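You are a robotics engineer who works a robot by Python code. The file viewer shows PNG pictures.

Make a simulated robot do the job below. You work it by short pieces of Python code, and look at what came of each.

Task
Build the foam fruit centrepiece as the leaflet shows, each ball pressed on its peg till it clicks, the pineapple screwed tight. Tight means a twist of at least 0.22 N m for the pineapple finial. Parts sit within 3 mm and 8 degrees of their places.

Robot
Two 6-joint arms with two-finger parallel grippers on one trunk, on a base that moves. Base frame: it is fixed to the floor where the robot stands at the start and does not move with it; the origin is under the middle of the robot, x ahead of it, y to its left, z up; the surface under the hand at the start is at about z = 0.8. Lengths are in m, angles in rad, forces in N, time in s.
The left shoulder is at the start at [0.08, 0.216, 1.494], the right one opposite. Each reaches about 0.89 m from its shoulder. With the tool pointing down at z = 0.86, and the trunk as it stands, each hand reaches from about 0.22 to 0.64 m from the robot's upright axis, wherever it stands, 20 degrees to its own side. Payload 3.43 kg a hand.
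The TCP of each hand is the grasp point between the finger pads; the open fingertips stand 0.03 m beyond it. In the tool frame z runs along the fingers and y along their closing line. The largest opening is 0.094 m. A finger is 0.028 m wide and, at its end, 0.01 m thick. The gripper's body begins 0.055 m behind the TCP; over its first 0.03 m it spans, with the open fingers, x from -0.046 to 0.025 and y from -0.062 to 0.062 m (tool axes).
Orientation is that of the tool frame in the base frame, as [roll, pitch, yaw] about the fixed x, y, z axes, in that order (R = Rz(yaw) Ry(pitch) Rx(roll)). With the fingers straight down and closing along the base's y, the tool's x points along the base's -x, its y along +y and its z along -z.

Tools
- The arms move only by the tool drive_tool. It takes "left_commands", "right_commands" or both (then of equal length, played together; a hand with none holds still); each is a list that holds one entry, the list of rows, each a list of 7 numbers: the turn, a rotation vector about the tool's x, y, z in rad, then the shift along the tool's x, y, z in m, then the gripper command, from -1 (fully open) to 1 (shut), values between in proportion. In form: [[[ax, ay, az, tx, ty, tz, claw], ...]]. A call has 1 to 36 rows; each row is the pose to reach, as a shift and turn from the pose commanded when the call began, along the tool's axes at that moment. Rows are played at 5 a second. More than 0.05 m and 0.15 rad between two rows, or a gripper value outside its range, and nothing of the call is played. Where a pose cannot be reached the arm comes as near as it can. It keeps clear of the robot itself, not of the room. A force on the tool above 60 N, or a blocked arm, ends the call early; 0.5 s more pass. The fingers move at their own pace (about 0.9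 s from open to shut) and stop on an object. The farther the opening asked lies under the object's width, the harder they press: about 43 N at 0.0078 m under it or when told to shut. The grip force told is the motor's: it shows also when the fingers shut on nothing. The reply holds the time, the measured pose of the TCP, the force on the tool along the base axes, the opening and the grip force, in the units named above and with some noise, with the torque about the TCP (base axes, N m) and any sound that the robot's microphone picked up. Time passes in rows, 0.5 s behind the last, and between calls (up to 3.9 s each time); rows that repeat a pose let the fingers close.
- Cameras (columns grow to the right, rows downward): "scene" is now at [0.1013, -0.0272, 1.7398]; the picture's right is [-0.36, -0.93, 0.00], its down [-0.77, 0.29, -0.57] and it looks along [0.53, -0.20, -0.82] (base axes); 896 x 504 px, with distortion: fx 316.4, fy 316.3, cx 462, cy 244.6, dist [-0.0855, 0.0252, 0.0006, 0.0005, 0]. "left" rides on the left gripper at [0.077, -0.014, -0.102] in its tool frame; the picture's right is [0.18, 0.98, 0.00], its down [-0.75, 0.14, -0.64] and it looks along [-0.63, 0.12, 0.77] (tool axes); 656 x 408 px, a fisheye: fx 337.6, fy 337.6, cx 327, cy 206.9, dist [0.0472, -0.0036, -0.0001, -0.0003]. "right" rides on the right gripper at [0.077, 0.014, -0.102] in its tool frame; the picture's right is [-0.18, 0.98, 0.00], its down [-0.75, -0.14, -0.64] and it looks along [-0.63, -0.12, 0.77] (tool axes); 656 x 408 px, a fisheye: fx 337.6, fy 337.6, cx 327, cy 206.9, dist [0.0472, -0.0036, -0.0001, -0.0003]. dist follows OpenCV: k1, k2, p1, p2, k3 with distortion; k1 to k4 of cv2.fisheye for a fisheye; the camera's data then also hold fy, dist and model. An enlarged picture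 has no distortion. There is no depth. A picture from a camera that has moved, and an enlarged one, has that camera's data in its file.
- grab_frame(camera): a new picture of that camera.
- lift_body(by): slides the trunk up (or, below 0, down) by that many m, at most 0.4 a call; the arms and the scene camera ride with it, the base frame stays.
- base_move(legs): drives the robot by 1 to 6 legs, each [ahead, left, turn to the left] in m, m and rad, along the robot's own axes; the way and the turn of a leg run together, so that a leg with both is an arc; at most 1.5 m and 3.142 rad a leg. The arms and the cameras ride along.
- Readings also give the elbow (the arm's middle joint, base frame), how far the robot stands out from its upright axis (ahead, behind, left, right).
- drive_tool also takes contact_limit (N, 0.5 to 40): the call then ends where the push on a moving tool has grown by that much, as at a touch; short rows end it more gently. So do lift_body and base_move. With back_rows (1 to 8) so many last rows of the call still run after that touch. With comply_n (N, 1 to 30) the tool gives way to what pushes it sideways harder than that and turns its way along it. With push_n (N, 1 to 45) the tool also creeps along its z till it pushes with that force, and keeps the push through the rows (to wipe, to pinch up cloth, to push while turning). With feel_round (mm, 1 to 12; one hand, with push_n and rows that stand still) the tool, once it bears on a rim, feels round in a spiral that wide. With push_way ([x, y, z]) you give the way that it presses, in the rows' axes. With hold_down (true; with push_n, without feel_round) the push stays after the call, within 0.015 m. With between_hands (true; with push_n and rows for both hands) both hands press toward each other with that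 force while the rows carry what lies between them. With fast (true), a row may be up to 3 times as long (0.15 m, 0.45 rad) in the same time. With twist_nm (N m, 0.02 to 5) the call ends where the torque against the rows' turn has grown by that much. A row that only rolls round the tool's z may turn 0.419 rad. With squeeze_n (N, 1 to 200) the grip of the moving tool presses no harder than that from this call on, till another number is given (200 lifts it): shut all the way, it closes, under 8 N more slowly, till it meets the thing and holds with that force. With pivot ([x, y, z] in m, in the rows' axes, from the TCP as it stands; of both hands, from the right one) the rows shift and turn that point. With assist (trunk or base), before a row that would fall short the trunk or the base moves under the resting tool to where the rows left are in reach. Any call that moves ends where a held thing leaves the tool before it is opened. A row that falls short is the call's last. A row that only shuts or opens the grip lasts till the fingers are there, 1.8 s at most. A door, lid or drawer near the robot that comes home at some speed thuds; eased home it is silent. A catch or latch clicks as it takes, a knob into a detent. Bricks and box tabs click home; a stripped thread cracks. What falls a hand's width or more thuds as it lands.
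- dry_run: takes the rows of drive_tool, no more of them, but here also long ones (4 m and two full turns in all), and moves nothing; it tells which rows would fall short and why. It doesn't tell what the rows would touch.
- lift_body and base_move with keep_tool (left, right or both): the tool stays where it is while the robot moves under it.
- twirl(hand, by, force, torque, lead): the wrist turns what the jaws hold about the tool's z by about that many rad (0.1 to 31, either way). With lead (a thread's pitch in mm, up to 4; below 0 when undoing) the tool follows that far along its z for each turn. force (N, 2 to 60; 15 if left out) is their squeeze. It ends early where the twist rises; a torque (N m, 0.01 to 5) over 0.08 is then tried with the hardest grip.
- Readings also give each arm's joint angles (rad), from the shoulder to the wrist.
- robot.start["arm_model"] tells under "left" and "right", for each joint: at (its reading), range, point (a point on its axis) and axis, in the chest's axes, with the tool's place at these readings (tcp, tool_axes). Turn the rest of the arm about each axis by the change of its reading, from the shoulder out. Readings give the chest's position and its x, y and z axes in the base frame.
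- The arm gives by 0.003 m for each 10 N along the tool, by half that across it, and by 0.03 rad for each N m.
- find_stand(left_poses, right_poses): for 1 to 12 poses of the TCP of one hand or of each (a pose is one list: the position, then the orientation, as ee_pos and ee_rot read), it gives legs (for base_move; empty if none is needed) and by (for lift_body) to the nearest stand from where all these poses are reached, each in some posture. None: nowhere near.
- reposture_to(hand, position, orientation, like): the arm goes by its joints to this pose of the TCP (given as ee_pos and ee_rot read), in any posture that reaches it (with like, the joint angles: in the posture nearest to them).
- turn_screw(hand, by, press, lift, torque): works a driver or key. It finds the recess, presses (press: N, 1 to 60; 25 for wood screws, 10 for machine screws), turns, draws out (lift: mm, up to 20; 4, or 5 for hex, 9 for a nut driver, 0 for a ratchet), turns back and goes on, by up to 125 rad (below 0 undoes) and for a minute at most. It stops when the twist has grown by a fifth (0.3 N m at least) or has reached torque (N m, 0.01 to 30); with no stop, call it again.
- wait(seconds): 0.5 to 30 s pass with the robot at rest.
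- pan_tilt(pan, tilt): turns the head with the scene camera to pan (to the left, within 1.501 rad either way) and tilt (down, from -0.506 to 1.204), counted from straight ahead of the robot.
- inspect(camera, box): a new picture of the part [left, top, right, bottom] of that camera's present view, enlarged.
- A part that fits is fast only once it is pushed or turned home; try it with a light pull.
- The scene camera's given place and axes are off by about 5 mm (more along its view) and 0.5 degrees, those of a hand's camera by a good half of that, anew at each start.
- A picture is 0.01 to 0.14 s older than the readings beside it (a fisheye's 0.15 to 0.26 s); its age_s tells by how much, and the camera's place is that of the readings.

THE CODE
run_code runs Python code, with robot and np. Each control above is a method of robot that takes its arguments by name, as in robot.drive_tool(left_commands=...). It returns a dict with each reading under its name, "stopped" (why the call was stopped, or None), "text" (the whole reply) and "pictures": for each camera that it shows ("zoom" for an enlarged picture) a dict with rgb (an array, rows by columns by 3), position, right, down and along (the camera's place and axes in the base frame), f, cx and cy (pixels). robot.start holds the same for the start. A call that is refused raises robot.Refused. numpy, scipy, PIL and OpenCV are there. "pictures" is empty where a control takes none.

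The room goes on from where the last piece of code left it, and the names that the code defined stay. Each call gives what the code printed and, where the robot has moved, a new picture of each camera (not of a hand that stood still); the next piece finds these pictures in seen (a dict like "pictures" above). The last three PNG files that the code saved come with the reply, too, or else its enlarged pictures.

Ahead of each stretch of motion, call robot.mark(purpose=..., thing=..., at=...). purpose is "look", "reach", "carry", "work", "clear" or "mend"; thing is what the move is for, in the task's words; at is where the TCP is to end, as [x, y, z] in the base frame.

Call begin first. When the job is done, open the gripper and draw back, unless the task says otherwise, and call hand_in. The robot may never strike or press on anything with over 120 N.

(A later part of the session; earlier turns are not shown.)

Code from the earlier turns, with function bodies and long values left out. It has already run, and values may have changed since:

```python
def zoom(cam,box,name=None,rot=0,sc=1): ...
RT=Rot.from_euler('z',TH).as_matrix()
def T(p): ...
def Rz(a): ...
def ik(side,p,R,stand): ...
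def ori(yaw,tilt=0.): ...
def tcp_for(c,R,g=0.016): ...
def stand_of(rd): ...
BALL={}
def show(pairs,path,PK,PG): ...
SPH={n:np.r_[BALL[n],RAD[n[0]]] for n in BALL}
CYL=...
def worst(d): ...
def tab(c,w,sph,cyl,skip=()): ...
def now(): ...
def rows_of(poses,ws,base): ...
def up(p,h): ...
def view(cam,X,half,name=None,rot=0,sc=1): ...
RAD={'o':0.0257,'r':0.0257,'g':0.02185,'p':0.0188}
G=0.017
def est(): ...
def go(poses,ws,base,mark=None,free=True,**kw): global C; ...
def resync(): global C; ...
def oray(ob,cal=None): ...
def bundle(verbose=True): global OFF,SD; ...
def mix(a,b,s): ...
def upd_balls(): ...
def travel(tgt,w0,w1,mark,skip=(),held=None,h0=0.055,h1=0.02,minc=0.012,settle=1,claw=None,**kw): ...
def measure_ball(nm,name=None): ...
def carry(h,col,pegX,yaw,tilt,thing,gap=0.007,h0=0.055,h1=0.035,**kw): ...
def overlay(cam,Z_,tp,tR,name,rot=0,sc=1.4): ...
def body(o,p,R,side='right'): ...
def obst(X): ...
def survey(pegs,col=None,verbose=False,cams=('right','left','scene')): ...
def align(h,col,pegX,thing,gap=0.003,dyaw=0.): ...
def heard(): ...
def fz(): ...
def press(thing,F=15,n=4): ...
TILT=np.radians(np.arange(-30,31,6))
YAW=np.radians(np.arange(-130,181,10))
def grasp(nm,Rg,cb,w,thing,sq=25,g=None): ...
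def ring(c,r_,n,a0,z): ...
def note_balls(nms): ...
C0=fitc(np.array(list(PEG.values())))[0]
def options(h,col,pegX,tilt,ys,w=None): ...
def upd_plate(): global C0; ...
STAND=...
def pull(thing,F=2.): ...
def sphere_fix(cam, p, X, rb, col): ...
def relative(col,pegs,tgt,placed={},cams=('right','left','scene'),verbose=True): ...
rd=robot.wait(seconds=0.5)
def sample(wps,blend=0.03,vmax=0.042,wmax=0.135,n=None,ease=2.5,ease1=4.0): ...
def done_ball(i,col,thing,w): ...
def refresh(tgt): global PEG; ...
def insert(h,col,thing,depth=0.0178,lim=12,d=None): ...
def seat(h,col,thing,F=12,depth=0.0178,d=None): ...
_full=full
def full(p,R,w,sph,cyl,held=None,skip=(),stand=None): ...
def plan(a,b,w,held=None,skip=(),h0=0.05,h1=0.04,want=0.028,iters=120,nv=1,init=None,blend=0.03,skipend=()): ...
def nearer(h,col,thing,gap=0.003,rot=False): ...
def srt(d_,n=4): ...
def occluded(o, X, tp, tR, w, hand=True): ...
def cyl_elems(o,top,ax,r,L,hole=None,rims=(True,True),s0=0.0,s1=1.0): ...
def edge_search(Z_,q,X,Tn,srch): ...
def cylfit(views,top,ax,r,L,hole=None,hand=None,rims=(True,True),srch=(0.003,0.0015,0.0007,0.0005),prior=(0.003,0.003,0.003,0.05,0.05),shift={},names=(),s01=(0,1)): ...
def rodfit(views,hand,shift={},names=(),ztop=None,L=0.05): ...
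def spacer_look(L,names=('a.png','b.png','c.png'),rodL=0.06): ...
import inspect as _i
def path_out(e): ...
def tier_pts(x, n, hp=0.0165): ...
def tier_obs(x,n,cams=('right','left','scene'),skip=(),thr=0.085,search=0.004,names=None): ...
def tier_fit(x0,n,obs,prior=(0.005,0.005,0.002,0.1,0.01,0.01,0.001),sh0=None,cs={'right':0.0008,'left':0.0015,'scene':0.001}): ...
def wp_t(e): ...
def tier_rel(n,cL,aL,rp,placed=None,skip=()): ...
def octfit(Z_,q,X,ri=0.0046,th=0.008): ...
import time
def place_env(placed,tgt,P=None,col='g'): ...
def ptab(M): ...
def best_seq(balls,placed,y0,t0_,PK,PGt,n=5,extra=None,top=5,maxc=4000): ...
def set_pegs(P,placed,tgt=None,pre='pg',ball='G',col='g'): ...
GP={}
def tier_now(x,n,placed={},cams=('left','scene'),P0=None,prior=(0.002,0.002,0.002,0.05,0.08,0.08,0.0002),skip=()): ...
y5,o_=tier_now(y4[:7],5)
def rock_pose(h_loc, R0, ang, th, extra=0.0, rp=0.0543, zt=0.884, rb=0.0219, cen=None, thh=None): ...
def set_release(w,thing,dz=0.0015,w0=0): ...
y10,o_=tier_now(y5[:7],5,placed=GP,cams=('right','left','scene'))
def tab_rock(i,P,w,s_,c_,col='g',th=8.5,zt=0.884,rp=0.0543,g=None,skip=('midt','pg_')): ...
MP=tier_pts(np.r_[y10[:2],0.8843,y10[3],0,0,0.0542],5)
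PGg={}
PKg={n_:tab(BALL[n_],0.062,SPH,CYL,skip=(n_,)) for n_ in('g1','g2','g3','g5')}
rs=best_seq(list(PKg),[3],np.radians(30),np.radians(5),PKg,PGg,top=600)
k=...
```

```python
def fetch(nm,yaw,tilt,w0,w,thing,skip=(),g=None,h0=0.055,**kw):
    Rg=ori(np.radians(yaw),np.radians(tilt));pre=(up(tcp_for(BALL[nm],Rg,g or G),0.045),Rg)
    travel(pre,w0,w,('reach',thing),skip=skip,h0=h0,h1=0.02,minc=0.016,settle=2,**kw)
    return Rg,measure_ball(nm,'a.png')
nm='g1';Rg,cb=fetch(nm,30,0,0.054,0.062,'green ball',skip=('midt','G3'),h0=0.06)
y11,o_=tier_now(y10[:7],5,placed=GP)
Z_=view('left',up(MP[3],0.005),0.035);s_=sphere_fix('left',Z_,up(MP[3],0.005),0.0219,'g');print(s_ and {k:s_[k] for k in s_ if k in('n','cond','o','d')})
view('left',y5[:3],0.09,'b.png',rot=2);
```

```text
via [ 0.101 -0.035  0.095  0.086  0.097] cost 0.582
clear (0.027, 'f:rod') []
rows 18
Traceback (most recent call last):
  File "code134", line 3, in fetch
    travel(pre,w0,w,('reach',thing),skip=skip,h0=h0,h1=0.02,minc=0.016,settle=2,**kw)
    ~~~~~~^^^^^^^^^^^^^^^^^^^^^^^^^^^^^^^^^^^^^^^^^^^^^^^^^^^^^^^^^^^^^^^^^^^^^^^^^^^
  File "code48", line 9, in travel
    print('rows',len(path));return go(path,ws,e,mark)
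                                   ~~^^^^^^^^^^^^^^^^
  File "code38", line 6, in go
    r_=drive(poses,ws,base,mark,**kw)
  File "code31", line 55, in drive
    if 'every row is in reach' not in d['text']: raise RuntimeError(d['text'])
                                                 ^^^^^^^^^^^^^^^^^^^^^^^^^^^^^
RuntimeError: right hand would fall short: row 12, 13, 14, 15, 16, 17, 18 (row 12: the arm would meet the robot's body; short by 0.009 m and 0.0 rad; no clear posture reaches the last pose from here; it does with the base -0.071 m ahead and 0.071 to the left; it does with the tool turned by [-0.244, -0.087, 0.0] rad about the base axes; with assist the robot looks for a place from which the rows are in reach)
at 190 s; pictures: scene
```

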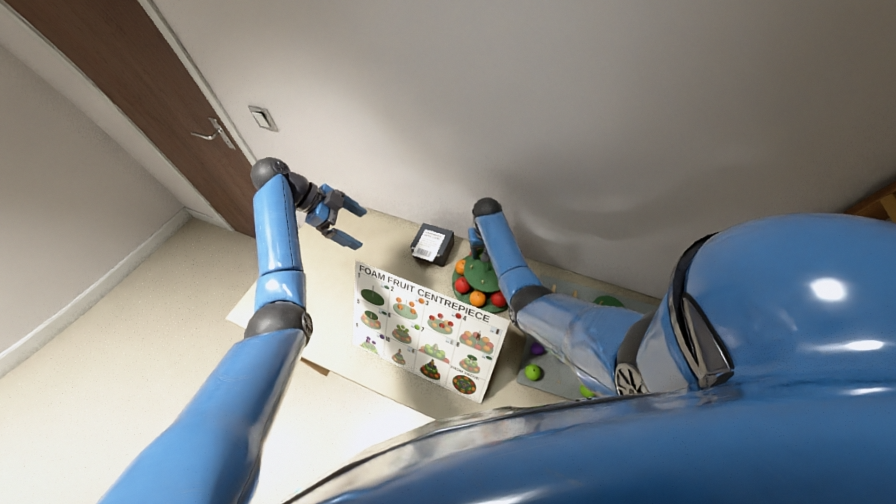

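```python
import re
def feas(p,R_,hup=0.065):
    e=est();via=(np.array([0.76,-0.25,0.97]),R_)
    d=robot.dry_run(right_commands=[rows_of([via,(up(p,hup),R_),(p,R_)],0.06,e)]);t=d['text']
    if 'every row is in reach' in t: return 'ok'
    m=re.search(r'row ([\d, ]+) \(',t);rows=m.group(1) if m else '?';m2=re.search(r'short by ([\d.]+)',t)
    if rows.strip()=='1': return 'ok1'
    return ('B' if 'body' in t else 'X')+str(int(float(m2.group(1))*1000) if m2 else '')
t0=time.time()
for n_ in('g1','g2'):
    print(n_,[ -40,-20,0,20,40,60])
    for t in(-30,-24,-18,-12,-6,0):
        print(t,[feas(tcp_for(BALL[n_],ori(np.radians(y),np.radians(t)),G),ori(np.radians(y),np.radians(t))) for y in(-40,-20,0,20,40,60)])
print(time.time()-t0)
```

```text
g1 [-40, -20, 0, 20, 40, 60]
-30 ['X66', 'X89', 'X98', 'X100', 'X95', 'X75']
-24 ['X45', 'X65', 'X76', 'X78', 'X71', 'X43']
-18 ['X12', 'X38', 'X49', 'X49', 'X38', 'ok']
-12 ['B80', 'B64', 'B48', 'B29', 'ok', 'ok']
-6 ['B93', 'B83', 'B74', 'B67', 'B62', 'B59']
0 ['B102', 'B101', 'B101', 'B101', 'B101', 'B101']
g2 [-40, -20, 0, 20, 40, 60]
-30 ['X66', 'X89', 'X98', 'X100', 'X95', 'X75']
-24 ['X45', 'X65', 'X76', 'X78', 'X71', 'X43']
-18 ['X12', 'X38', 'X49', 'X49', 'X38', 'B98']
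-12 ['B110', 'B100', 'B97', 'B100', 'B108', 'B118']
-6 ['B138', 'B132', 'B129', 'B129', 'B133', 'B138']
0 ['B158', 'B157', 'B157', 'B157', 'B157', 'B157']
17.715572834014893
at 190 s; pictures: scene
```

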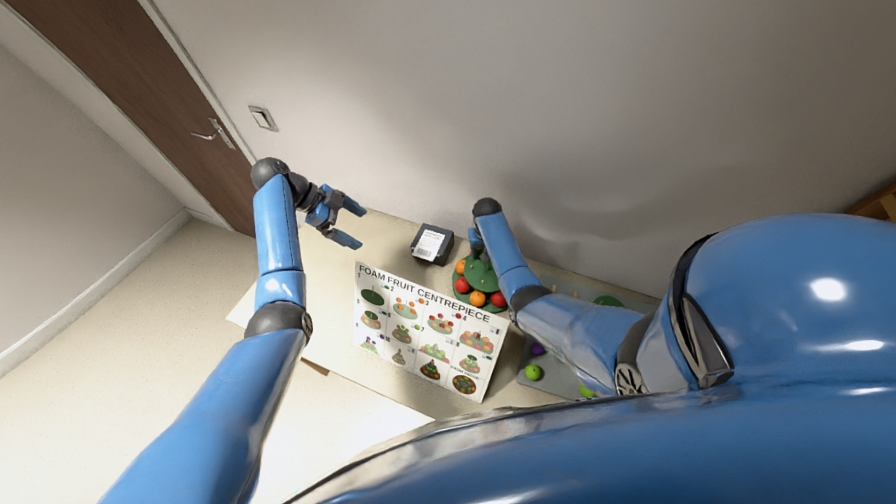

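```python
print(STAND,rd['right_joint angles'])
def scan(p,R_,n=30):
    e=est();a=(np.array([0.78,-0.28,0.95]),ori(0,0));P_=[a]+[mix(a,(p,R_),s) for s in np.linspace(0,1,n+1)[1:]]
    t=robot.dry_run(right_commands=[rows_of(P_,0.06,e)])['text']
    if 'every row is in reach' in t: return None,P_[-1],''
    m=re.search(r'\(row (\d+): ([^;]*); short by ([\d.]+)',t);k=int(m.group(1))-1
    return k,P_[k],m.group(2)+' '+m.group(3)
BD=[]
for p in([0.60,-0.2,0.86],[0.60,-0.3,0.86],[0.60,-0.4,0.86],[0.60,-0.5,0.86],[0.62,-0.62,0.86],[0.60,-0.2,0.93],[0.60,-0.3,0.93],[0.60,-0.4,0.93],[0.60,-0.5,0.93],[0.6,-0.3,1.0]):
    k,ps,why=scan(np.array(p),ori(0,0));o=ik('right',*ps,STAND);st_=STAND
    e_=Rz(st_[2]).T@(o['U1']-np.array([st_[0],st_[1],0]));print(k,ps[0].round(3),why,o['q'].round(2),e_.round(3),round(full(*ps,0.06,{},{})['self'],3))
    if k is not None and 'body' in why: BD.append((o['q'],e_))
```

```text
(np.float64(0.25868469646541786), np.float64(-0.17885166427683757), np.float64(0.5620301798686286), np.float64(1.4935)) [0.119, 0.469, 0.0, 1.021, -0.038, -1.403, 0.103]
12 [ 0.708 -0.248  0.914] the arm would meet the robot's body 0.004 [ 0.3  -0.22  0.    1.87 -0.   -1.65  0.26] [ 0.004 -0.192  1.14 ] 0.052
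10 [ 0.72  -0.287  0.92 ] the arm would meet the robot's body 0.01 [ 0.45 -0.21  0.    1.87 -0.   -1.67  0.11] [ 0.012 -0.183  1.139] 0.043
9 [ 0.726 -0.316  0.923] the arm would meet the robot's body 0.008 [ 0.55 -0.2   0.    1.87 -0.   -1.68  0.01] [ 0.019 -0.178  1.139] 0.038
9 [ 0.726 -0.346  0.923] the arm would meet the robot's body 0.009 [ 0.66 -0.19  0.    1.87 -0.   -1.68 -0.1 ] [ 0.024 -0.173  1.138] 0.033
None [ 0.62 -0.62  0.86]  [ 1.6   0.    0.    1.48 -0.   -1.48 -1.03] [ 0.08  -0.216  1.132] 0.084
12 [ 0.708 -0.248  0.942] the arm would meet the robot's body 0.004 [ 0.3  -0.22  0.    1.95 -0.   -1.73  0.26] [ 0.004 -0.192  1.14 ] 0.052
10 [ 0.72  -0.287  0.943] the arm would meet the robot's body 0.008 [ 0.45 -0.21  0.    1.95 -0.   -1.74  0.11] [ 0.012 -0.183  1.139] 0.043
9 [ 0.726 -0.316  0.944] the arm would meet the robot's body 0.007 [ 0.55 -0.2   0.    1.94 -0.   -1.74  0.01] [ 0.02  -0.179  1.138] 0.039
9 [ 0.726 -0.346  0.944] the arm would meet the robot's body 0.008 [ 0.66 -0.19  0.    1.94 -0.   -1.74 -0.1 ] [ 0.025 -0.173  1.138] 0.033
10 [ 0.72  -0.287  0.967] the arm would meet the robot's body 0.006 [ 0.45 -0.2   0.    2.01 -0.   -1.81  0.11] [ 0.014 -0.184  1.139] 0.044
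at 190 s; pictures: scene
```

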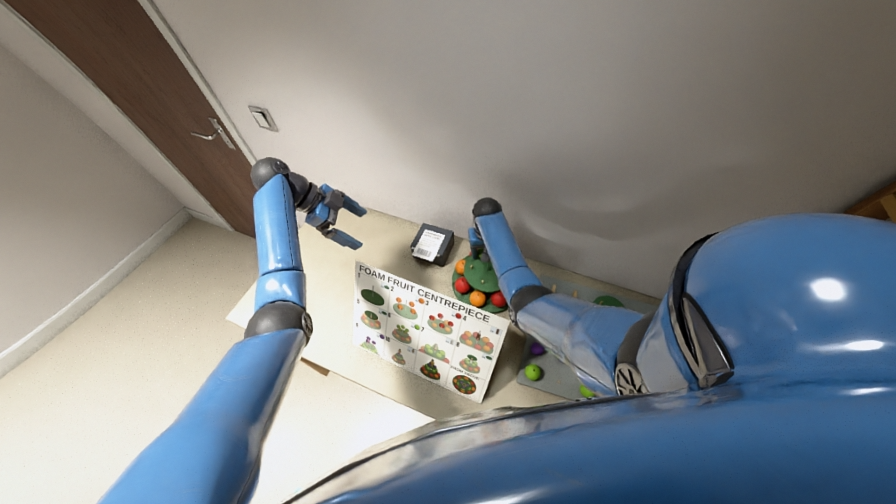

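```python
import types,builtins
use={}
def names(co):
    s=set(co.co_names)
    for c_ in co.co_consts:
        if isinstance(c_,types.CodeType): s|=names(c_)
    return s
for k_,f_ in list(globals().items()):
    if isinstance(f_,types.FunctionType) and f_.__globals__ is globals():
        for n_ in names(f_.__code__):
            if n_ in globals() and not isinstance(globals()[n_],(types.FunctionType,types.ModuleType,type)): use.setdefault(n_,[]).append(k_)
for k_,v in use.items(): print(k_,type(globals()[k_]).__name__,v[:6])
```

```text
robot Robot ['zoom', 'dry', 'now', 'drive', 'view', 'pegsweep']
c_ dict ['fitc', 'cylfit']
RT ndarray ['T', 'B', 'tb', 'bt', 'calp']
AM dict ['fk']
O_U float ['_ik']
O_F float ['_ik']
DOWN ndarray ['_ik', 'ori', 'ypr']
L_U float ['_ik']
L_F float ['_ik']
LN ndarray ['sd_leaf']
LB ndarray ['sd_leaf']
LA ndarray ['sd_leaf']
LD ndarray ['sd_leaf']
HB2 ndarray ['body', 'overlay', '_full']
r_ float64 ['body', 'row', 'evalfull', 'stand_path', 'dense', 'sample']
C0 ndarray ['clear', 'fclear', 'upd_plate', 'rodfit', 'spacer_look', 'tier_rel']
yaws ndarray ['best']
CMD dict ['row']
peg0 list ['evalstand', 'evalfull']
tilts ndarray ['evalstand']
P dict ['evalstand', 'evalfull']
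YAW ndarray ['table_for', 'tab', 'ptab', 'tab_rock']
TILT ndarray ['table_for', 'tab', 'ptab', 'tab_rock']
RAD dict ['evalfull', 'inhand', 'lookball', 'upd_balls', 'measure_ball', 'carry']
OBS list ['add', 'bundle', 'addsphere', 'measure_ball', 'survey', 'f']
GP dict ['oray', 'bundle']
OFF ndarray ['oray', 'bundle']
CAL dict ['oray', 'bundle', 'calp']
x ndarray ['bundle', 'pegfit', 'sphere_fix', 'tier_fit']
SD dict ['bundle', 'survey']
Mr ndarray ['bundle', 'fres', 'tool']
FR list ['bundle', 'fres']
PT dict ['bundle', 'upd_balls', 'survey']
Mp ndarray ['bundle', 'fres', 'tool']
TH float ['stand_of']
YY ndarray ['seqopt', 'show']
TT ndarray ['seqopt', 'show']
SAME ndarray ['seqopt']
DD ndarray ['seqopt']
G float ['tab', 'inhand', 'grasp', 'tab_rock', 'fetch']
MS list ['note_mount']
SPH dict ['check', 'plan', 'upd_balls', 'grasp', 'carry', 'align']
CYL dict ['check', 'plan', 'carry', 'align', 'options', 'upd_plate']
rd dict ['drive', 'release', 'heard', 'fz', 'press', 'pull']
STAND tuple ['drive', 'overlay', '_full']
LOG list ['drive']
SIZE dict ['view', 'pegsweep', 'relative', 'tier_obs']
SO list ['addsphere']
C tuple ['est', 'go', 'resync', 'leave_to']
BIAS list ['est', 'go', 'resync']
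PEGP list ['pegfit']
PEG dict ['cost', 'upd_plate', 'refresh', 'spacer_look', 'tier_rel', 'tier_now']
q dict ['cost']
m str ['cost']
BALL dict ['upd_balls', 'measure_ball', 'note_balls', 'fetch']
ZM float ['upd_balls']
HB ndarray ['_body']
EP list ['survey']
KZ float ['pull']
PLACED dict ['upd_plate', 'done_ball', 'refresh', 'spacer_look', 'tier_rel', 'tier_now']
FREE set ['done_ball']
ZROD float ['rodfit', 'tier_rel']
axL ndarray ['spacer_look']
topL ndarray ['spacer_look']
pre tuple ['path_out']
Rm ndarray ['path_out']
tg tuple ['wp_t']
Rp ndarray ['wp_t']
MP dict ['place_env']
at 190 s; pictures: none, as the robot has not moved
```

```python
TH=np.arctan2(RT[1,0],RT[0,0]);GPL=dict(GP);GP={};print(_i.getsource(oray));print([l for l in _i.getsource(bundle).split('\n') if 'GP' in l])
STAND=stand_of(rd);print(np.degrees(TH),STAND);print(ik('right',*now(),STAND)['q'].round(3),rd['right_joint angles'])
for p in([0.60,-0.2,0.86],[0.60,-0.3,0.86],[0.60,-0.4,0.86],[0.60,-0.5,0.86],[0.6,-0.3,1.0]):
    k,ps,why=scan(np.array(p),ori(0,0));print(k,ps[0].round(3),why,round(full(*ps,0.06,{},{})['self'],3))
for k_ in list(CYL):
    if k_.startswith('pg'): CYL.pop(k_)
PGg={}
for i in (0,1,2,4):
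    for a in(0,1):
        for b in(0,1):
            if (i==2 and not b) or (i==4 and not a): continue
            pl=[j for j,f in(((i-1)%5,a),((i+1)%5,b)) if f];s_,c_=place_env(pl,i)
            PGg[i,a,b]=tab_rock(i,MP,0.052,s_,c_)
set_pegs(MP,GPL)
PKg={n_:tab(BALL[n_],0.062,SPH,CYL,skip=(n_,)) for n_ in('g1','g2','g3','g5')}
rs=best_seq(list(PKg),[3],np.radians(30),np.radians(5),PKg,PGg,top=600)
k=0
for c,pairs,path in rs:
    if pairs[0][1][0] in(0,1):
        print(round(c,2));show(pairs,path,PKg,PGg);k+=1
        if k>4: break
for n_ in('g1','g2','g5'): print(n_);ptab(PKg[n_])
zoom('scene',[345,255,515,410],'a.png',sc=1.6);
```

```text
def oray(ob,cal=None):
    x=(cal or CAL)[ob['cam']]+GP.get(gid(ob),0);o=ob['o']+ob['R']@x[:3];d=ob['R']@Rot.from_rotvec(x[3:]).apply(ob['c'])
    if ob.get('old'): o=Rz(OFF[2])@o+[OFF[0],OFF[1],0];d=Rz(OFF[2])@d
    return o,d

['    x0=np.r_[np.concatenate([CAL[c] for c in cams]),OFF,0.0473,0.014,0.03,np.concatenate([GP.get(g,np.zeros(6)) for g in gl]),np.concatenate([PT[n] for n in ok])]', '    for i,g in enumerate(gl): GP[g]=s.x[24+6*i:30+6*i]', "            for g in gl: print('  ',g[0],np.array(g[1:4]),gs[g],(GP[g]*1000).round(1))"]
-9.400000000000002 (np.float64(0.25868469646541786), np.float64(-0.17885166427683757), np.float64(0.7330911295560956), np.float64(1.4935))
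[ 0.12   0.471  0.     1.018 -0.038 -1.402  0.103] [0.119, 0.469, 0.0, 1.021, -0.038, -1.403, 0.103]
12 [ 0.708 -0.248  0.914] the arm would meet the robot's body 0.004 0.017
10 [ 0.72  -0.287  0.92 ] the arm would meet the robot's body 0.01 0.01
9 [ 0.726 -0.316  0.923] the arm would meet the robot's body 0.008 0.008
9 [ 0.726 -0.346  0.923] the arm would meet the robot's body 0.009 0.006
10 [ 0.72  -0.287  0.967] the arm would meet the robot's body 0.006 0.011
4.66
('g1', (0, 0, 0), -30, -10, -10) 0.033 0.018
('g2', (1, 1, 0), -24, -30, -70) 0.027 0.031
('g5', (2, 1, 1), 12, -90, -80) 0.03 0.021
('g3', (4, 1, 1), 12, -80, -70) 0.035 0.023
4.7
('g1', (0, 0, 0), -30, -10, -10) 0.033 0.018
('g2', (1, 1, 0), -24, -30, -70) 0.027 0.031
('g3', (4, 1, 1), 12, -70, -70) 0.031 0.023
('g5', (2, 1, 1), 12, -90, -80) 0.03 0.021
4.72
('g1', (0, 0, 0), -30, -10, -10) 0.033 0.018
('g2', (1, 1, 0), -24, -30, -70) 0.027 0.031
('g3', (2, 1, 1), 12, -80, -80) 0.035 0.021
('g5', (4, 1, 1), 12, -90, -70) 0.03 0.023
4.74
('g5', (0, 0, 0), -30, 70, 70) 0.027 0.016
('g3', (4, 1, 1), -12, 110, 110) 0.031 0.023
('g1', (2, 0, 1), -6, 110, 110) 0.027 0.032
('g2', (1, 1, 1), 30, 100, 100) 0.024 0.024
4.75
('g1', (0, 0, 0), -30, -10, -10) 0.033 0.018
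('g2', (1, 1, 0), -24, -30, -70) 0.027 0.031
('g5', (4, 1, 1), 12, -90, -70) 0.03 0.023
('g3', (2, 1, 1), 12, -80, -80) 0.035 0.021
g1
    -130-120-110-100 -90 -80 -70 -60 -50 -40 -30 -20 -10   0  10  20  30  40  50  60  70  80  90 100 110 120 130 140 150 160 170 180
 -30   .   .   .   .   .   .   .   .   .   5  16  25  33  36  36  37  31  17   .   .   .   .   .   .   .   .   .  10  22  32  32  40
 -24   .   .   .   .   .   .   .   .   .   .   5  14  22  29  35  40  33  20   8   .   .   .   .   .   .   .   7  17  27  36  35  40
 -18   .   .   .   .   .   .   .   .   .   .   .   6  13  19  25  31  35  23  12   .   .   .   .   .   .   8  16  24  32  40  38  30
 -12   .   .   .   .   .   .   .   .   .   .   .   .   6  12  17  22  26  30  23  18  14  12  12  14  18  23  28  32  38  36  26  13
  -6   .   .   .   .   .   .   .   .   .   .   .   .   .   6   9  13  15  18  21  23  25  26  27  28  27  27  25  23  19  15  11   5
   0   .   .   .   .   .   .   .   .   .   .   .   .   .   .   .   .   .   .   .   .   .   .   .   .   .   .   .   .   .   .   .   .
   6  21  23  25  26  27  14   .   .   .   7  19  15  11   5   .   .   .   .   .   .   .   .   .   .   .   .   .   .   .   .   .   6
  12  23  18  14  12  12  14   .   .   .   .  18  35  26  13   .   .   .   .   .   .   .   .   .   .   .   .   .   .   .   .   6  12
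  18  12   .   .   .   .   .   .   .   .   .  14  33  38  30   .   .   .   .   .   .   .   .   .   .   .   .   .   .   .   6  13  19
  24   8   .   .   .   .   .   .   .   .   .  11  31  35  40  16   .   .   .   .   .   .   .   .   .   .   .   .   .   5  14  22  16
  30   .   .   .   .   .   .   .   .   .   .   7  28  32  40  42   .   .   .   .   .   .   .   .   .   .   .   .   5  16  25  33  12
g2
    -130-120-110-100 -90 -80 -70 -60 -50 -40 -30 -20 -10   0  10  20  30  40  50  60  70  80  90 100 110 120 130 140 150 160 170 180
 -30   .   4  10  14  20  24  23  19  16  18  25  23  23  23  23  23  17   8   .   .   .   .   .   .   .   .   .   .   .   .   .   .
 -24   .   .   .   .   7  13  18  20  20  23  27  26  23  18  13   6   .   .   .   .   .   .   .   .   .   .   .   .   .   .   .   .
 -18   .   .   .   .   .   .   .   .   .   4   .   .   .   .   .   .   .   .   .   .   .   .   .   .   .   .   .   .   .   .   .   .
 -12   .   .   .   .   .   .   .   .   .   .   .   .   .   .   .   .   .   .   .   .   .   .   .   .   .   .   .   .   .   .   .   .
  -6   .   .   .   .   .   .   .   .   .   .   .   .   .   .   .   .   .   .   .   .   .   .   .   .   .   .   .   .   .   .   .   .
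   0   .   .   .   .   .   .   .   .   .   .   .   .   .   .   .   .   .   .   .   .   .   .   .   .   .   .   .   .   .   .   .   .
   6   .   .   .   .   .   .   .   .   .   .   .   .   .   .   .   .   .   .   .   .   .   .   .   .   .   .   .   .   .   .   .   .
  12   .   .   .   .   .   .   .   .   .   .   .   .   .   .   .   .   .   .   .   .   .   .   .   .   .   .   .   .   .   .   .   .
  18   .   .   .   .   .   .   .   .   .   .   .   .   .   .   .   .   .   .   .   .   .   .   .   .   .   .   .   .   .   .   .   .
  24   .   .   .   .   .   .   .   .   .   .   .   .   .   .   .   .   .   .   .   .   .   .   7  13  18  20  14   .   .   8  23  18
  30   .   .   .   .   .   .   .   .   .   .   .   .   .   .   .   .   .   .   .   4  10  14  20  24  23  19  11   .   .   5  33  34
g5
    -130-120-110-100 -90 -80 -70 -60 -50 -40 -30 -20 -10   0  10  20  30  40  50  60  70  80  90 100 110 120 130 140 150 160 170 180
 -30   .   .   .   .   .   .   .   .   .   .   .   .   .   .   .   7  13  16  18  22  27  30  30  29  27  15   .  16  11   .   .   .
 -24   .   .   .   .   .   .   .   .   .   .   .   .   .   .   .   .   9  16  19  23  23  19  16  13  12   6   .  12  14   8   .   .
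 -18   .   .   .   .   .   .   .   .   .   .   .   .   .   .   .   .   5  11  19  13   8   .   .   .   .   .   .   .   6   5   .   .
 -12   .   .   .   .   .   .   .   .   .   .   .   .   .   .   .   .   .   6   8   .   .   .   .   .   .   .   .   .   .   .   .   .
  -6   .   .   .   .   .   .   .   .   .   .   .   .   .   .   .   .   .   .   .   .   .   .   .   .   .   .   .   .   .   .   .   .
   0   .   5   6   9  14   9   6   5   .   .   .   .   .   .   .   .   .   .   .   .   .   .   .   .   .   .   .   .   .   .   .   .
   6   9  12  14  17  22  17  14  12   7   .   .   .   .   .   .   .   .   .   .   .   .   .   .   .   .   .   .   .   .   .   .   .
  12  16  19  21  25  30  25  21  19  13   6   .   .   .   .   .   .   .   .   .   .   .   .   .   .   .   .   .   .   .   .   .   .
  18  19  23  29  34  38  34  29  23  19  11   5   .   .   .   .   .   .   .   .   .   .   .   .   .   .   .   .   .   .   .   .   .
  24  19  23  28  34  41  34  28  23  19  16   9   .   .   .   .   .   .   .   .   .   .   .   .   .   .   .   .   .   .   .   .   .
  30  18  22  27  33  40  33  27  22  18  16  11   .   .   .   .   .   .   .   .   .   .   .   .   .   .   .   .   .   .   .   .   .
at 190 s; pictures: scene, a.png
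```

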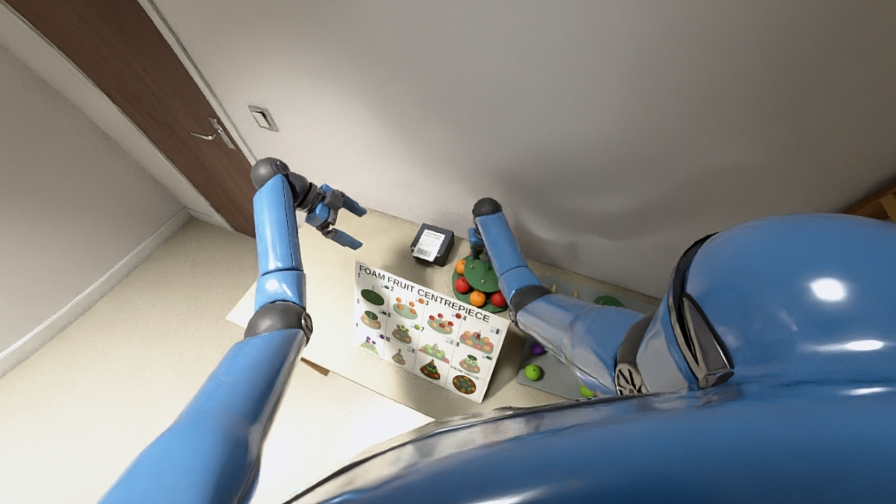

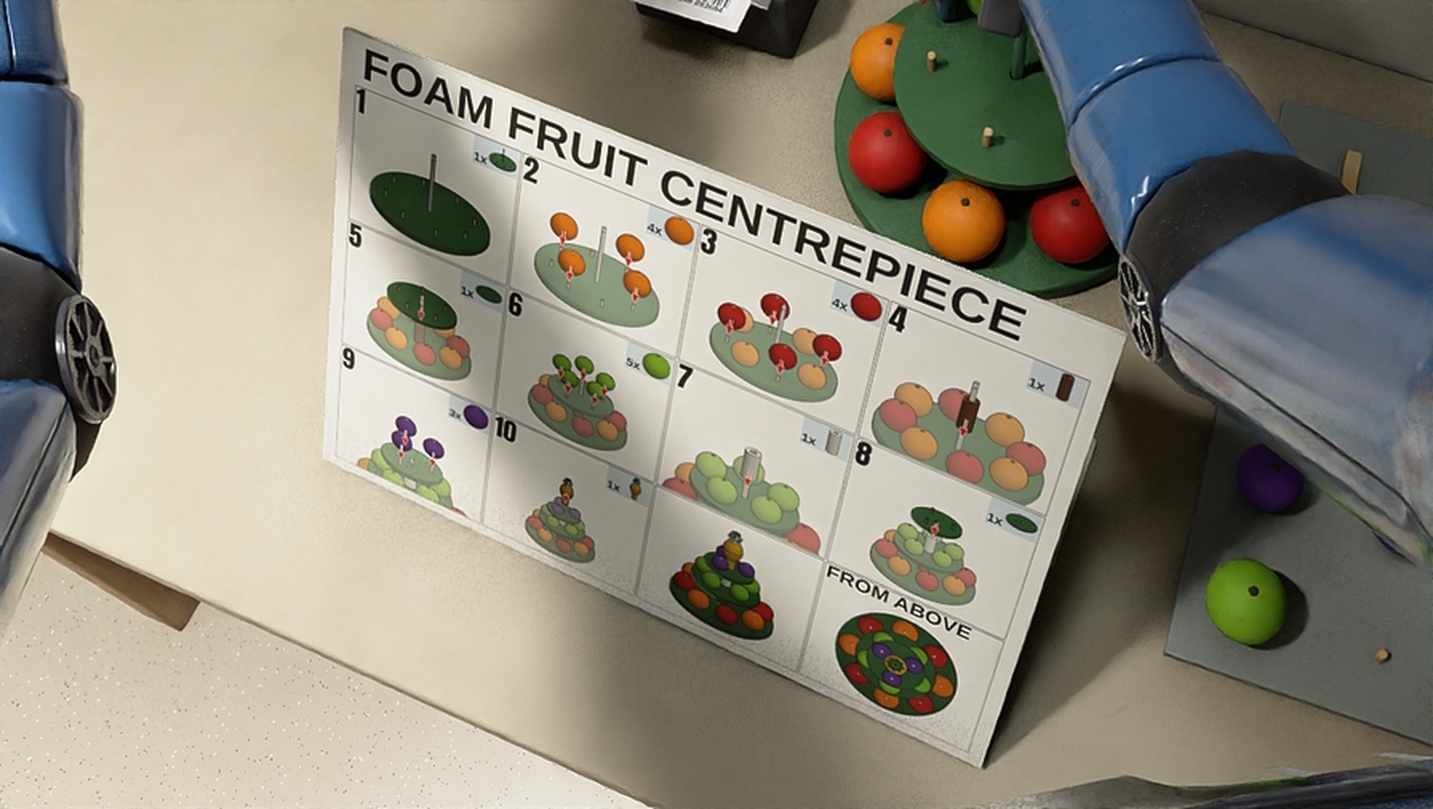

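```python
for key in((0,0,0),(1,0,0),(1,1,0),(4,1,1)): print(key);ptab(PGg[key])
for t,y in((-30,-10),(-30,20),(-24,20),(-24,0),(-24,-20),(-36,0),(-36,20)):
    R_=ori(np.radians(y),np.radians(t));ang=np.radians(179.15)
    print(t,y,srt(full(*rock_pose(np.array([0,0,G]),R_,ang,0),0.052,SPH,CYL,skip=('pg0',))),srt(full(*rock_pose(np.array([0,0,G]),R_,ang,np.radians(8.5),0.001),0.044,SPH,CYL,skip=('pg0','midt'))))
print(srt(full(*now(),0.054,SPH,CYL,skip=('G3','midt'))))
```

```text
(0, 0, 0)
    -130-120-110-100 -90 -80 -70 -60 -50 -40 -30 -20 -10   0  10  20  30  40  50  60  70  80  90 100 110 120 130 140 150 160 170 180
 -30   .   .   .   6  12  17  16  12   7  16  16  17  18  17  17  17  16  15   7  12  16  14   5   .   .   .   .   .   .   .   .   .
 -24   .   .   .   .   5   8  12  12  10  13  14  13  13  15  15  16  17  17   9  13  10   6   .   .   .   .   .   .   .   .   .   .
 -18   .   .   .   .   .   .   5   5   6   6   6   7   6   6   6   7   7   7   6   5   .   .   .   .   .   .   .   .   .   .   .   .
 -12   .   .   .   .   .   .   .   .   .   .   .   .   .   .   .   .   .   .   .   .   .   .   .   .   .   .   .   .   .   .   .   .
  -6   .   .   .   .   .   .   .   .   .   .   .   .   .   .   .   .   .   .   .   .   .   .   .   .   .   .   .   .   .   .   .   .
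   0   .   .   .   .   .   .   .   .   .   .   .   .   .   .   .   .   .   .   .   .   .   .   .   .   .   .   .   .   .   .   .   .
   6   .   .   .   .   .   .   .   .   .   .   .   .   .   .   .   .   .   .   .   .   .   .   .   .   .   .   .   .   .   .   .   .
  12   .   .   .   .   .   .   .   .   .   .   .   .   .   .   .   .   .   .   .   .   .   .   .   .   .   .   .   .   .   .   .   .
  18   .   5   .   .   .   .   .   .   .   .   .   .   .   .   .   .   .   .   .   .   .   .   .   .   5   5   6   6   6   7   6   6
  24   .  13  10   6   .   .   .   .   .   .   .   .   .   .   .   .   .   .   .   .   .   .   5   8  12  12  10  13  14  13  13  15
  30   .  12  16  14   5   .   .   .   .   .   .   .   .   .   .   .   .   .   .   .   .   6  12  17  16  12   7  16  16  17  18  17
(1, 0, 0)
    -130-120-110-100 -90 -80 -70 -60 -50 -40 -30 -20 -10   0  10  20  30  40  50  60  70  80  90 100 110 120 130 140 150 160 170 180
 -30  29  38  43  39  36  35  30  24  20  21  19  20  18  16  12   8  14  16  17  17  17  13   4   .   .   .   .   .   .   .   .   .
 -24  26  33  39  38  36  36  31  25  21  21  19  19  19  16  13   8  17  21  21  18  15   8   .   .   .   .   .   .   .   .   .   .
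 -18  23  28  32  36  38  36  31  25  21  20  18  19  19  16  12  12  20  25  23  17  12   8   5   .   .   .   .   .   .   .   .   .
 -12  20  23  26  29  31  32  32  26  22  19  18  19  18  17  12  16  24  23  20  17  15  11   8   6   6   .   .   .   .   .   .   5
  -6  19  20  21  22  23  24  25  26  23  18  18  20  18  16  15  21  19  18  17  15  14  13  12  12  10   9   8   8   8   9  10  12
   0  17  17  17  17  17  17  17  17  17  17  17  17  17  16  17  17  17  17  17  17  17  17  17  17  17  17  17  17  17  17  17  16
   6  17  15  14  13  12  12  10   9   8   8   8   9  10  12  13  14  16  17  19  20  21  22  23  24  25  26  23  18  18  20  18  16
  12  20  17  15  11   8   6   6   .   .   .   .   .   .   5   7  10  14  17  20  23  26  29  31  32  32  26  22  19  18  19  18  17
  18  23  17  12   8   5   .   .   .   .   .   .   .   .   .   .   6  12  17  23  28  32  36  38  36  31  25  21  20  18  19  19  16
  24  22  21  15   8   .   .   .   .   .   .   .   .   .   .   .   .  10  18  26  33  39  38  36  36  31  25  21  21  19  19  19  16
  30  17  17  17  13   4   .   .   .   .   .   .   .   .   .   .   .   6  18  29  38  43  39  36  35  30  24  20  21  19  20  17  12
(1, 1, 0)
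    -130-120-110-100 -90 -80 -70 -60 -50 -40 -30 -20 -10   0  10  20  30  40  50  60  70  80  90 100 110 120 130 140 150 160 170 180
 -30  20  16  17  25  36  35  30  24  20  21  19  20  18  16  12   8  14  16  10   6  12  13   4   .   .   .   .   .   .   .   .   .
 -24  20  17  19  26  36  36  31  25  21  21  19  19  19  16  13   8  17  18  11   8  13   8   .   .   .   .   .   .   .   .   .   .
 -18  20  19  21  29  38  36  31  25  21  20  18  19  19  16  12  12  20  18  11   9  12   8   5   .   .   .   .   .   .   .   .   .
 -12  19  19  24  29  31  32  32  26  22  19  18  19  18  17  12  16  21  19  13  11  15  11   8   6   6   .   .   .   .   .   .   5
  -6  17  19  21  22  23  24  25  26  23  18  18  20  18  16  15  17  19  18  14  14  14  13  12  12  10   9   8   8   8   9  10  12
   0  16  16  17  17  17  17  17  17  17  17  17  17  17  16  16  15  17  17  16  16  17  17  17  17  17  17  17  17  17  17  17  16
   6  14  14  14  13  12  12  10   9   8   8   8   9  10  12  13  14  16  17  17  19  21  22  23  24  25  26  23  18  18  20  18  16
  12  13  11  15  11   8   6   6   .   .   .   .   .   .   5   7  10  14  17  19  19  24  29  31  32  32  26  22  19  18  19  18  17
  18  11   9  12   8   5   .   .   .   .   .   .   .   .   .   .   6  12  17  20  19  21  29  38  36  31  25  21  20  18  19  19  16
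  24  11   8  13   8   .   .   .   .   .   .   .   .   .   .   .   .  10  18  20  17  19  26  36  36  31  25  21  21  19  19  19  16
  30  10   6  12  13   4   .   .   .   .   .   .   .   .   .   .   .   6  18  20  16  17  25  36  35  30  24  20  21  19  20  17  12
(4, 1, 1)
    -130-120-110-100 -90 -80 -70 -60 -50 -40 -30 -20 -10   0  10  20  30  40  50  60  70  80  90 100 110 120 130 140 150 160 170 180
 -30   .   .   .   .   .   8  11   7  12  16  12   .   .   .   .   .   .   .   .   .   .   .   .   .   .   .  17   6   .   .   .   .
 -24   .   .   .   .   .   9  12   8  12  19  15   8   .   .   .   .   .   .   .   .   .   .   .   .   .  18  18  10   .   .   .   .
 -18   .   .   .   .   5  11  14  10  13  19  19  11  13  16   .   .   .   .   .   .   .   .   .  20  21  19  18  13   8   .   .   .
 -12   .   .   4   6   9  13  16  11  14  19  22  15  13  17  18  19  18  15  11  16  19  21  19  21  23  19  19  15  11   8   6   5
  -6   .  10  11  12  13  14  16  14  15  20  21  18  15  16  18  20  18  17  13  17  20  20  18  21  23  19  18  17  15  14  12  11
   0   .  18  18  18  15  18  18  16  16  18  18  16  18  16  18  18  17  17  16  18  18  18  15  18  18  16  16  18  18  16  18  16
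   6   .  17  20  20  18  21  23  19  18  17  15  14  12  11  10   9   9   9   9  10  11  12  13  14  16  14  15  20  21  18  15  16
  12   .  16  19  21  19  21  23  19  19  15  11   8   6   5   .   .   .   .   .   .   4   6   9  13  16  11  14  19  22  15  13  17
  18   .   .   .   .   .  20  21  19  18  13   8   .   .   .   .   .   .   .   .   .   .   .   5  11  14  10  13  19  19  11  13  16
  24   .   .   .   .   .   .   .  18  18  10   .   .   .   .   .   .   .   .   .   .   .   .   .   9  12   8  12  19  15   8   .   .
  30   .   .   .   .   .   .   .   .  17   6   .   .   .   .   .   .   .   .   .   .   .   .   .   8  11   7  12  16  12   .   .   .
-30 -10 [(0.018, 'h:rod'), (0.019, 'f:midt'), (0.026, 'f:rod'), (0.036, 'h:G3')] [(0.019, 'h:rod'), (0.023, 'leaf'), (0.029, 'f:rod'), (0.044, 'h:G3')]
-30 20 [(0.017, 'f:rod'), (0.018, 'h:rod'), (0.019, 'f:midt'), (0.037, 'ext')] [(0.019, 'h:rod'), (0.023, 'f:rod'), (0.033, 'leaf'), (0.045, 'f:brown')]
-24 20 [(0.02, 'f:midt'), (0.022, 'h:rod'), (0.023, 'f:rod'), (0.039, 'leaf')] [(0.016, 'leaf'), (0.021, 'h:rod'), (0.03, 'f:rod'), (0.044, 'f:brown')]
-24 0 [(0.02, 'f:midt'), (0.022, 'h:rod'), (0.034, 'leaf'), (0.037, 'f:rod')] [(0.015, 'leaf'), (0.02, 'h:rod'), (0.041, 'f:rod'), (0.052, 'f:brown')]
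-24 -20 [(0.02, 'f:midt'), (0.022, 'h:rod'), (0.024, 'f:rod'), (0.027, 'leaf')] [(0.013, 'leaf'), (0.022, 'h:rod'), (0.031, 'f:rod'), (0.045, 'f:brown')]
-36 0 [(0.016, 'h:rod'), (0.018, 'ext'), (0.018, 'f:midt'), (0.026, 'h:G3')] [(0.011, 'h:rod'), (0.032, 'f:rod'), (0.035, 'h:G3'), (0.042, 'leaf')]
-36 20 [(-1.0, 'reach')] [(0.016, 'f:rod'), (0.016, 'h:rod'), (0.037, 'h:G3'), (0.042, 'ext')]
[(0.033, 'leaf'), (0.043, 'h:rod'), (0.049, 'f:rod'), (0.051, 'f:brown')]
at 190 s; pictures: none, as the robot has not moved
```

```python
_full0=_full
def _full(p,R,w,sph,cyl,held=None,skip=(),stand=None):
    d=_full0(p,R,w,sph,cyl,held,skip,stand)
    if 'self' in d: d['self']-=0.002
    return d
for y in(0,5,10):
    R_=ori(np.radians(y),np.radians(-28));ang=np.radians(179.15);lc=np.array([0,0,0.020])
    print(y,srt(full(*rock_pose(lc,R_,ang,0),0.052,SPH,CYL,skip=('pg0',))),srt(full(*rock_pose(lc,R_,ang,np.radians(8.5),0.001),0.044,SPH,CYL,skip=('pg0','midt'))))
nm='g1';Rg,cb=fetch(nm,15,-28,0.054,0.062,'green ball',skip=('midt','G3'),h0=0.06,g=0.020,nv=2,iters=250)
y11,o_=tier_now(y10[:7],5,placed=GPL)
view('left',y5[:3],0.09,'b.png',rot=2);
```

```text
0 [(0.021, 'h:rod'), (0.025, 'f:midt'), (0.035, 'f:rod'), (0.04, 'h:G3')] [(0.021, 'leaf'), (0.022, 'h:rod'), (0.037, 'f:rod'), (0.048, 'h:G3')]
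5 [(0.021, 'h:rod'), (0.025, 'f:midt'), (0.031, 'f:rod'), (0.042, 'h:G3')] [(0.02, 'h:rod'), (0.023, 'leaf'), (0.034, 'f:rod'), (0.05, 'f:brown')]
10 [(0.022, 'h:rod'), (0.025, 'f:midt'), (0.027, 'f:rod'), (0.042, 'h:G3')] [(0.02, 'h:rod'), (0.024, 'leaf'), (0.03, 'f:rod'), (0.048, 'f:brown')]
via [ 0.025  0.019  0.037  0.035  0.03   0.006 -0.039 -0.039  0.038  0.167] cost 0.964
clear (0.004, 'q6') [(0.018, 'q6'), (0.013, 'q6'), (0.01, 'q6'), (0.007, 'q6'), (0.004, 'q6'), (0.006, 'q6'), (0.015, 'q6')]
Traceback (most recent call last):
  File "code140", line 9, in <module>
    nm='g1';Rg,cb=fetch(nm,15,-28,0.054,0.062,'green ball',skip=('midt','G3'),h0=0.06,g=0.020,nv=2,iters=250)
                  ~~~~~^^^^^^^^^^^^^^^^^^^^^^^^^^^^^^^^^^^^^^^^^^^^^^^^^^^^^^^^^^^^^^^^^^^^^^^^^^^^^^^^^^^^^^
  File "code134", line 3, in fetch
    travel(pre,w0,w,('reach',thing),skip=skip,h0=h0,h1=0.02,minc=0.016,settle=2,**kw)
    ~~~~~~^^^^^^^^^^^^^^^^^^^^^^^^^^^^^^^^^^^^^^^^^^^^^^^^^^^^^^^^^^^^^^^^^^^^^^^^^^^
  File "code48", line 6, in travel
    if check(fine(W_),np.interp(np.linspace(0,n,60),np.arange(n),ws),held=held,skip=skip)<minc: raise RuntimeError('too close')
                                                                                                ^^^^^^^^^^^^^^^^^^^^^^^^^^^^^^^
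RuntimeError: too close
at 190 s; pictures: none, as the robot has not moved
```

```python
print([ (j['range']) for j in robot.start['arm_model']['right']['joints']] if 'joints' in robot.start['arm_model']['right'] else robot.start['arm_model']['right'].keys())
for y in(5,15,25):
  Rg=ori(np.radians(y),np.radians(-28));pg=tcp_for(BALL['g1'],Rg,0.020)
  print(y,[(ik('right',pg+o,Rg,STAND)['q'][5].round(2),worst(full(pg+o,Rg,0.062,SPH,CYL,skip=('g1',)))) for o in(np.zeros(3),[0,0,0.02],[0,0,0.045],-0.045*Rg[:,2],-0.08*Rg[:,2])])
```

```text
dict_keys(['at', 'range', 'point', 'axis', 'slides', 'tcp', 'tool_axes'])
5 [(np.float64(-1.84), (0.037, 'self')), (np.float64(-1.9), (0.034, 'self')), (np.float64(-1.98), (0.017, 'q6')), (np.float64(-1.97), (0.019, 'q6')), (np.float64(-2.07), (-0.011, 'q6'))]
15 [(np.float64(-1.84), (0.041, 'h:p1')), (np.float64(-1.9), (0.039, 'q6')), (np.float64(-1.98), (0.015, 'q6')), (np.float64(-1.97), (0.018, 'q6')), (np.float64(-2.07), (-0.012, 'q6'))]
25 [(np.float64(-1.84), (0.038, 'leaf')), (np.float64(-1.9), (0.036, 'leaf')), (np.float64(-1.98), (0.016, 'q6')), (np.float64(-1.97), (0.018, 'q6')), (np.float64(-2.07), (-0.012, 'q6'))]
at 190 s; pictures: none, as the robot has not moved
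```

```python
print(robot.start['arm_model']['right']['range'])
for z in(0.045,0.06,0.075,0.09):
    Rg=ori(np.radians(15),np.radians(-28));pg=tcp_for(BALL['g1'],Rg,0.020);e=est()
    W_=[e,(up(e[0],0.06),e[1]),(np.array([0.80,-0.18,0.97]),ori(np.radians(20),np.radians(-10))),(np.array([0.68,-0.22,0.91]),ori(np.radians(17),np.radians(-22))),(up(pg,0.03),Rg),(up(pg,z),Rg)]
    print(z,ik('right',up(pg,z),Rg,STAND)['q'][5].round(2),robot.dry_run(right_commands=[rows_of(W_[1:],0.06,e)])['text'][:200])
```

```text
[[-1.8675, 1.8675], [-1.15192, 2.16421], [0.0, 0.0], [0.03491, 2.56563], [-2.86234, 2.86234], [-2.00713, 2.00713], [-3.00197, 3.00197]]
0.045 -1.98 every row is in reach
0.06 -2.03 right hand would fall short: row 5 (row 5: joint 5 at its end (1 is at the shoulder); short by 0.008 m and 0.0 rad; no clear posture reaches the last pose from here; it does with the base 0.0 m ahead 
0.075 -2.08 right hand would fall short: row 5 (row 5: joint 5 at its end (1 is at the shoulder); short by 0.023 m and 0.0 rad; no clear posture reaches the last pose from here; it does with the base 0.071 m ahea
0.09 -2.12 right hand would fall short: row 5 (row 5: joint 5 at its end (1 is at the shoulder); short by 0.038 m and 0.0 rad; no clear posture reaches the last pose from here; it does with the base 0.0 m ahead
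at 190 s; pictures: scene
```

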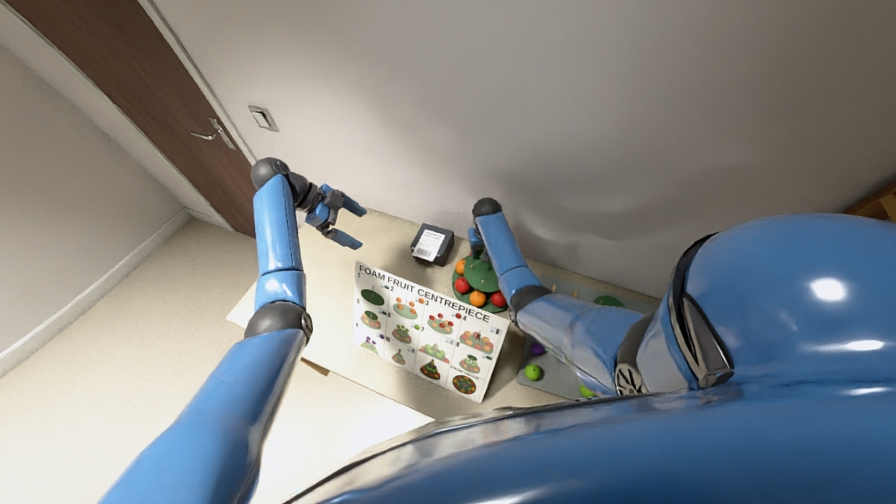

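```python
def fetch(nm,yaw,tilt,w0,w,thing,skip=(),g=None,h0=0.055,hp=0.045,dt=0,h1=0.02,**kw):
    Rg=ori(np.radians(yaw),np.radians(tilt));Rq=ori(np.radians(yaw),np.radians(tilt+dt));pre=(up(tcp_for(BALL[nm],Rq,g or G),hp),Rq)
    travel(pre,w0,w,('reach',thing),skip=skip,h0=h0,h1=h1,minc=0.016,settle=2,**kw)
    return Rg,measure_ball(nm,'a.png')
nm='g1';Rg,cb=fetch(nm,15,-28,0.054,0.062,'green ball',skip=('midt','G3'),h0=0.06,g=0.020,hp=0.04,dt=3,h1=0.005,nv=2,iters=300,want=0.026)
y11,o_=tier_now(y10[:7],5,placed=GPL)
view('left',y5[:3],0.09,'b.png',rot=2);
```

```text
via [ 0.05   0.026  0.055  0.034  0.08   0.031 -0.016  0.016  0.09   0.184] cost 0.527
clear (0.028, 'f:rod') []
rows 17
t 193.7 stop None | tcp(T) [ 0.6213 -0.2394  0.8874] F(T) [ 0.2 -1.   0.4] Tq [-0.02, -0.01, 0.0] open 0.0612 grip 0.1 H 1.4934
   > right joints allow a turn about the tool's z of: [2.967, -2.967]
   meas-cmd [ 1.2 -4.2  6.3] [-17.1  -0.4   6. ]  meas-aim (array([-0.7, -3.9,  1.6]), array([-8.5,  0.6,  7. ]))
g1 by size [ 0.6138 -0.2382  0.8288] by height [ 0.6138 -0.2383  0.8282] prior [ 0.6142 -0.2377  0.8282] n 180 dot [ 0.6139 -0.2383  0.8503]
right:B4,B3 left:B2,B4,B5,B3,B1 scene:B6,B2,B4,B7,B5,B3 | plate [-0.3 -0.5] -0.06 cams [ 0.3  0.1  0.5 -1.2  1.2 -0.3 -0.  -0.7  0.5] maxres 0.8
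left 0:0.11(-0.7,-1.1) 1:0.11(-0.6,-1.1) 2:0.10(-0.5,-1.0) 4:0.14(-0.5,-1.3)
scene 0:0.10(0.7,0.1) 1:0.12(0.7,-0.1) 2:0.11(0.8,-0.4) 4:0.11(0.7,0.2)
tier c [ 0.8545 -0.0194  0.8846] ang [179.24   0.35   0.28] r 0.0541 sd [0.5 0.5 0.6 2.9 4.7 6.3 0.1] cams [ 0.3  0.1  0.5 -1.2  1.1 -0.3  0.  -0.7  0.5] maxres 0.4
plate [ 0.8539 -0.0196  0.84  ] -0.06
at 194 s; pictures: scene, right, a.png, b.png
```

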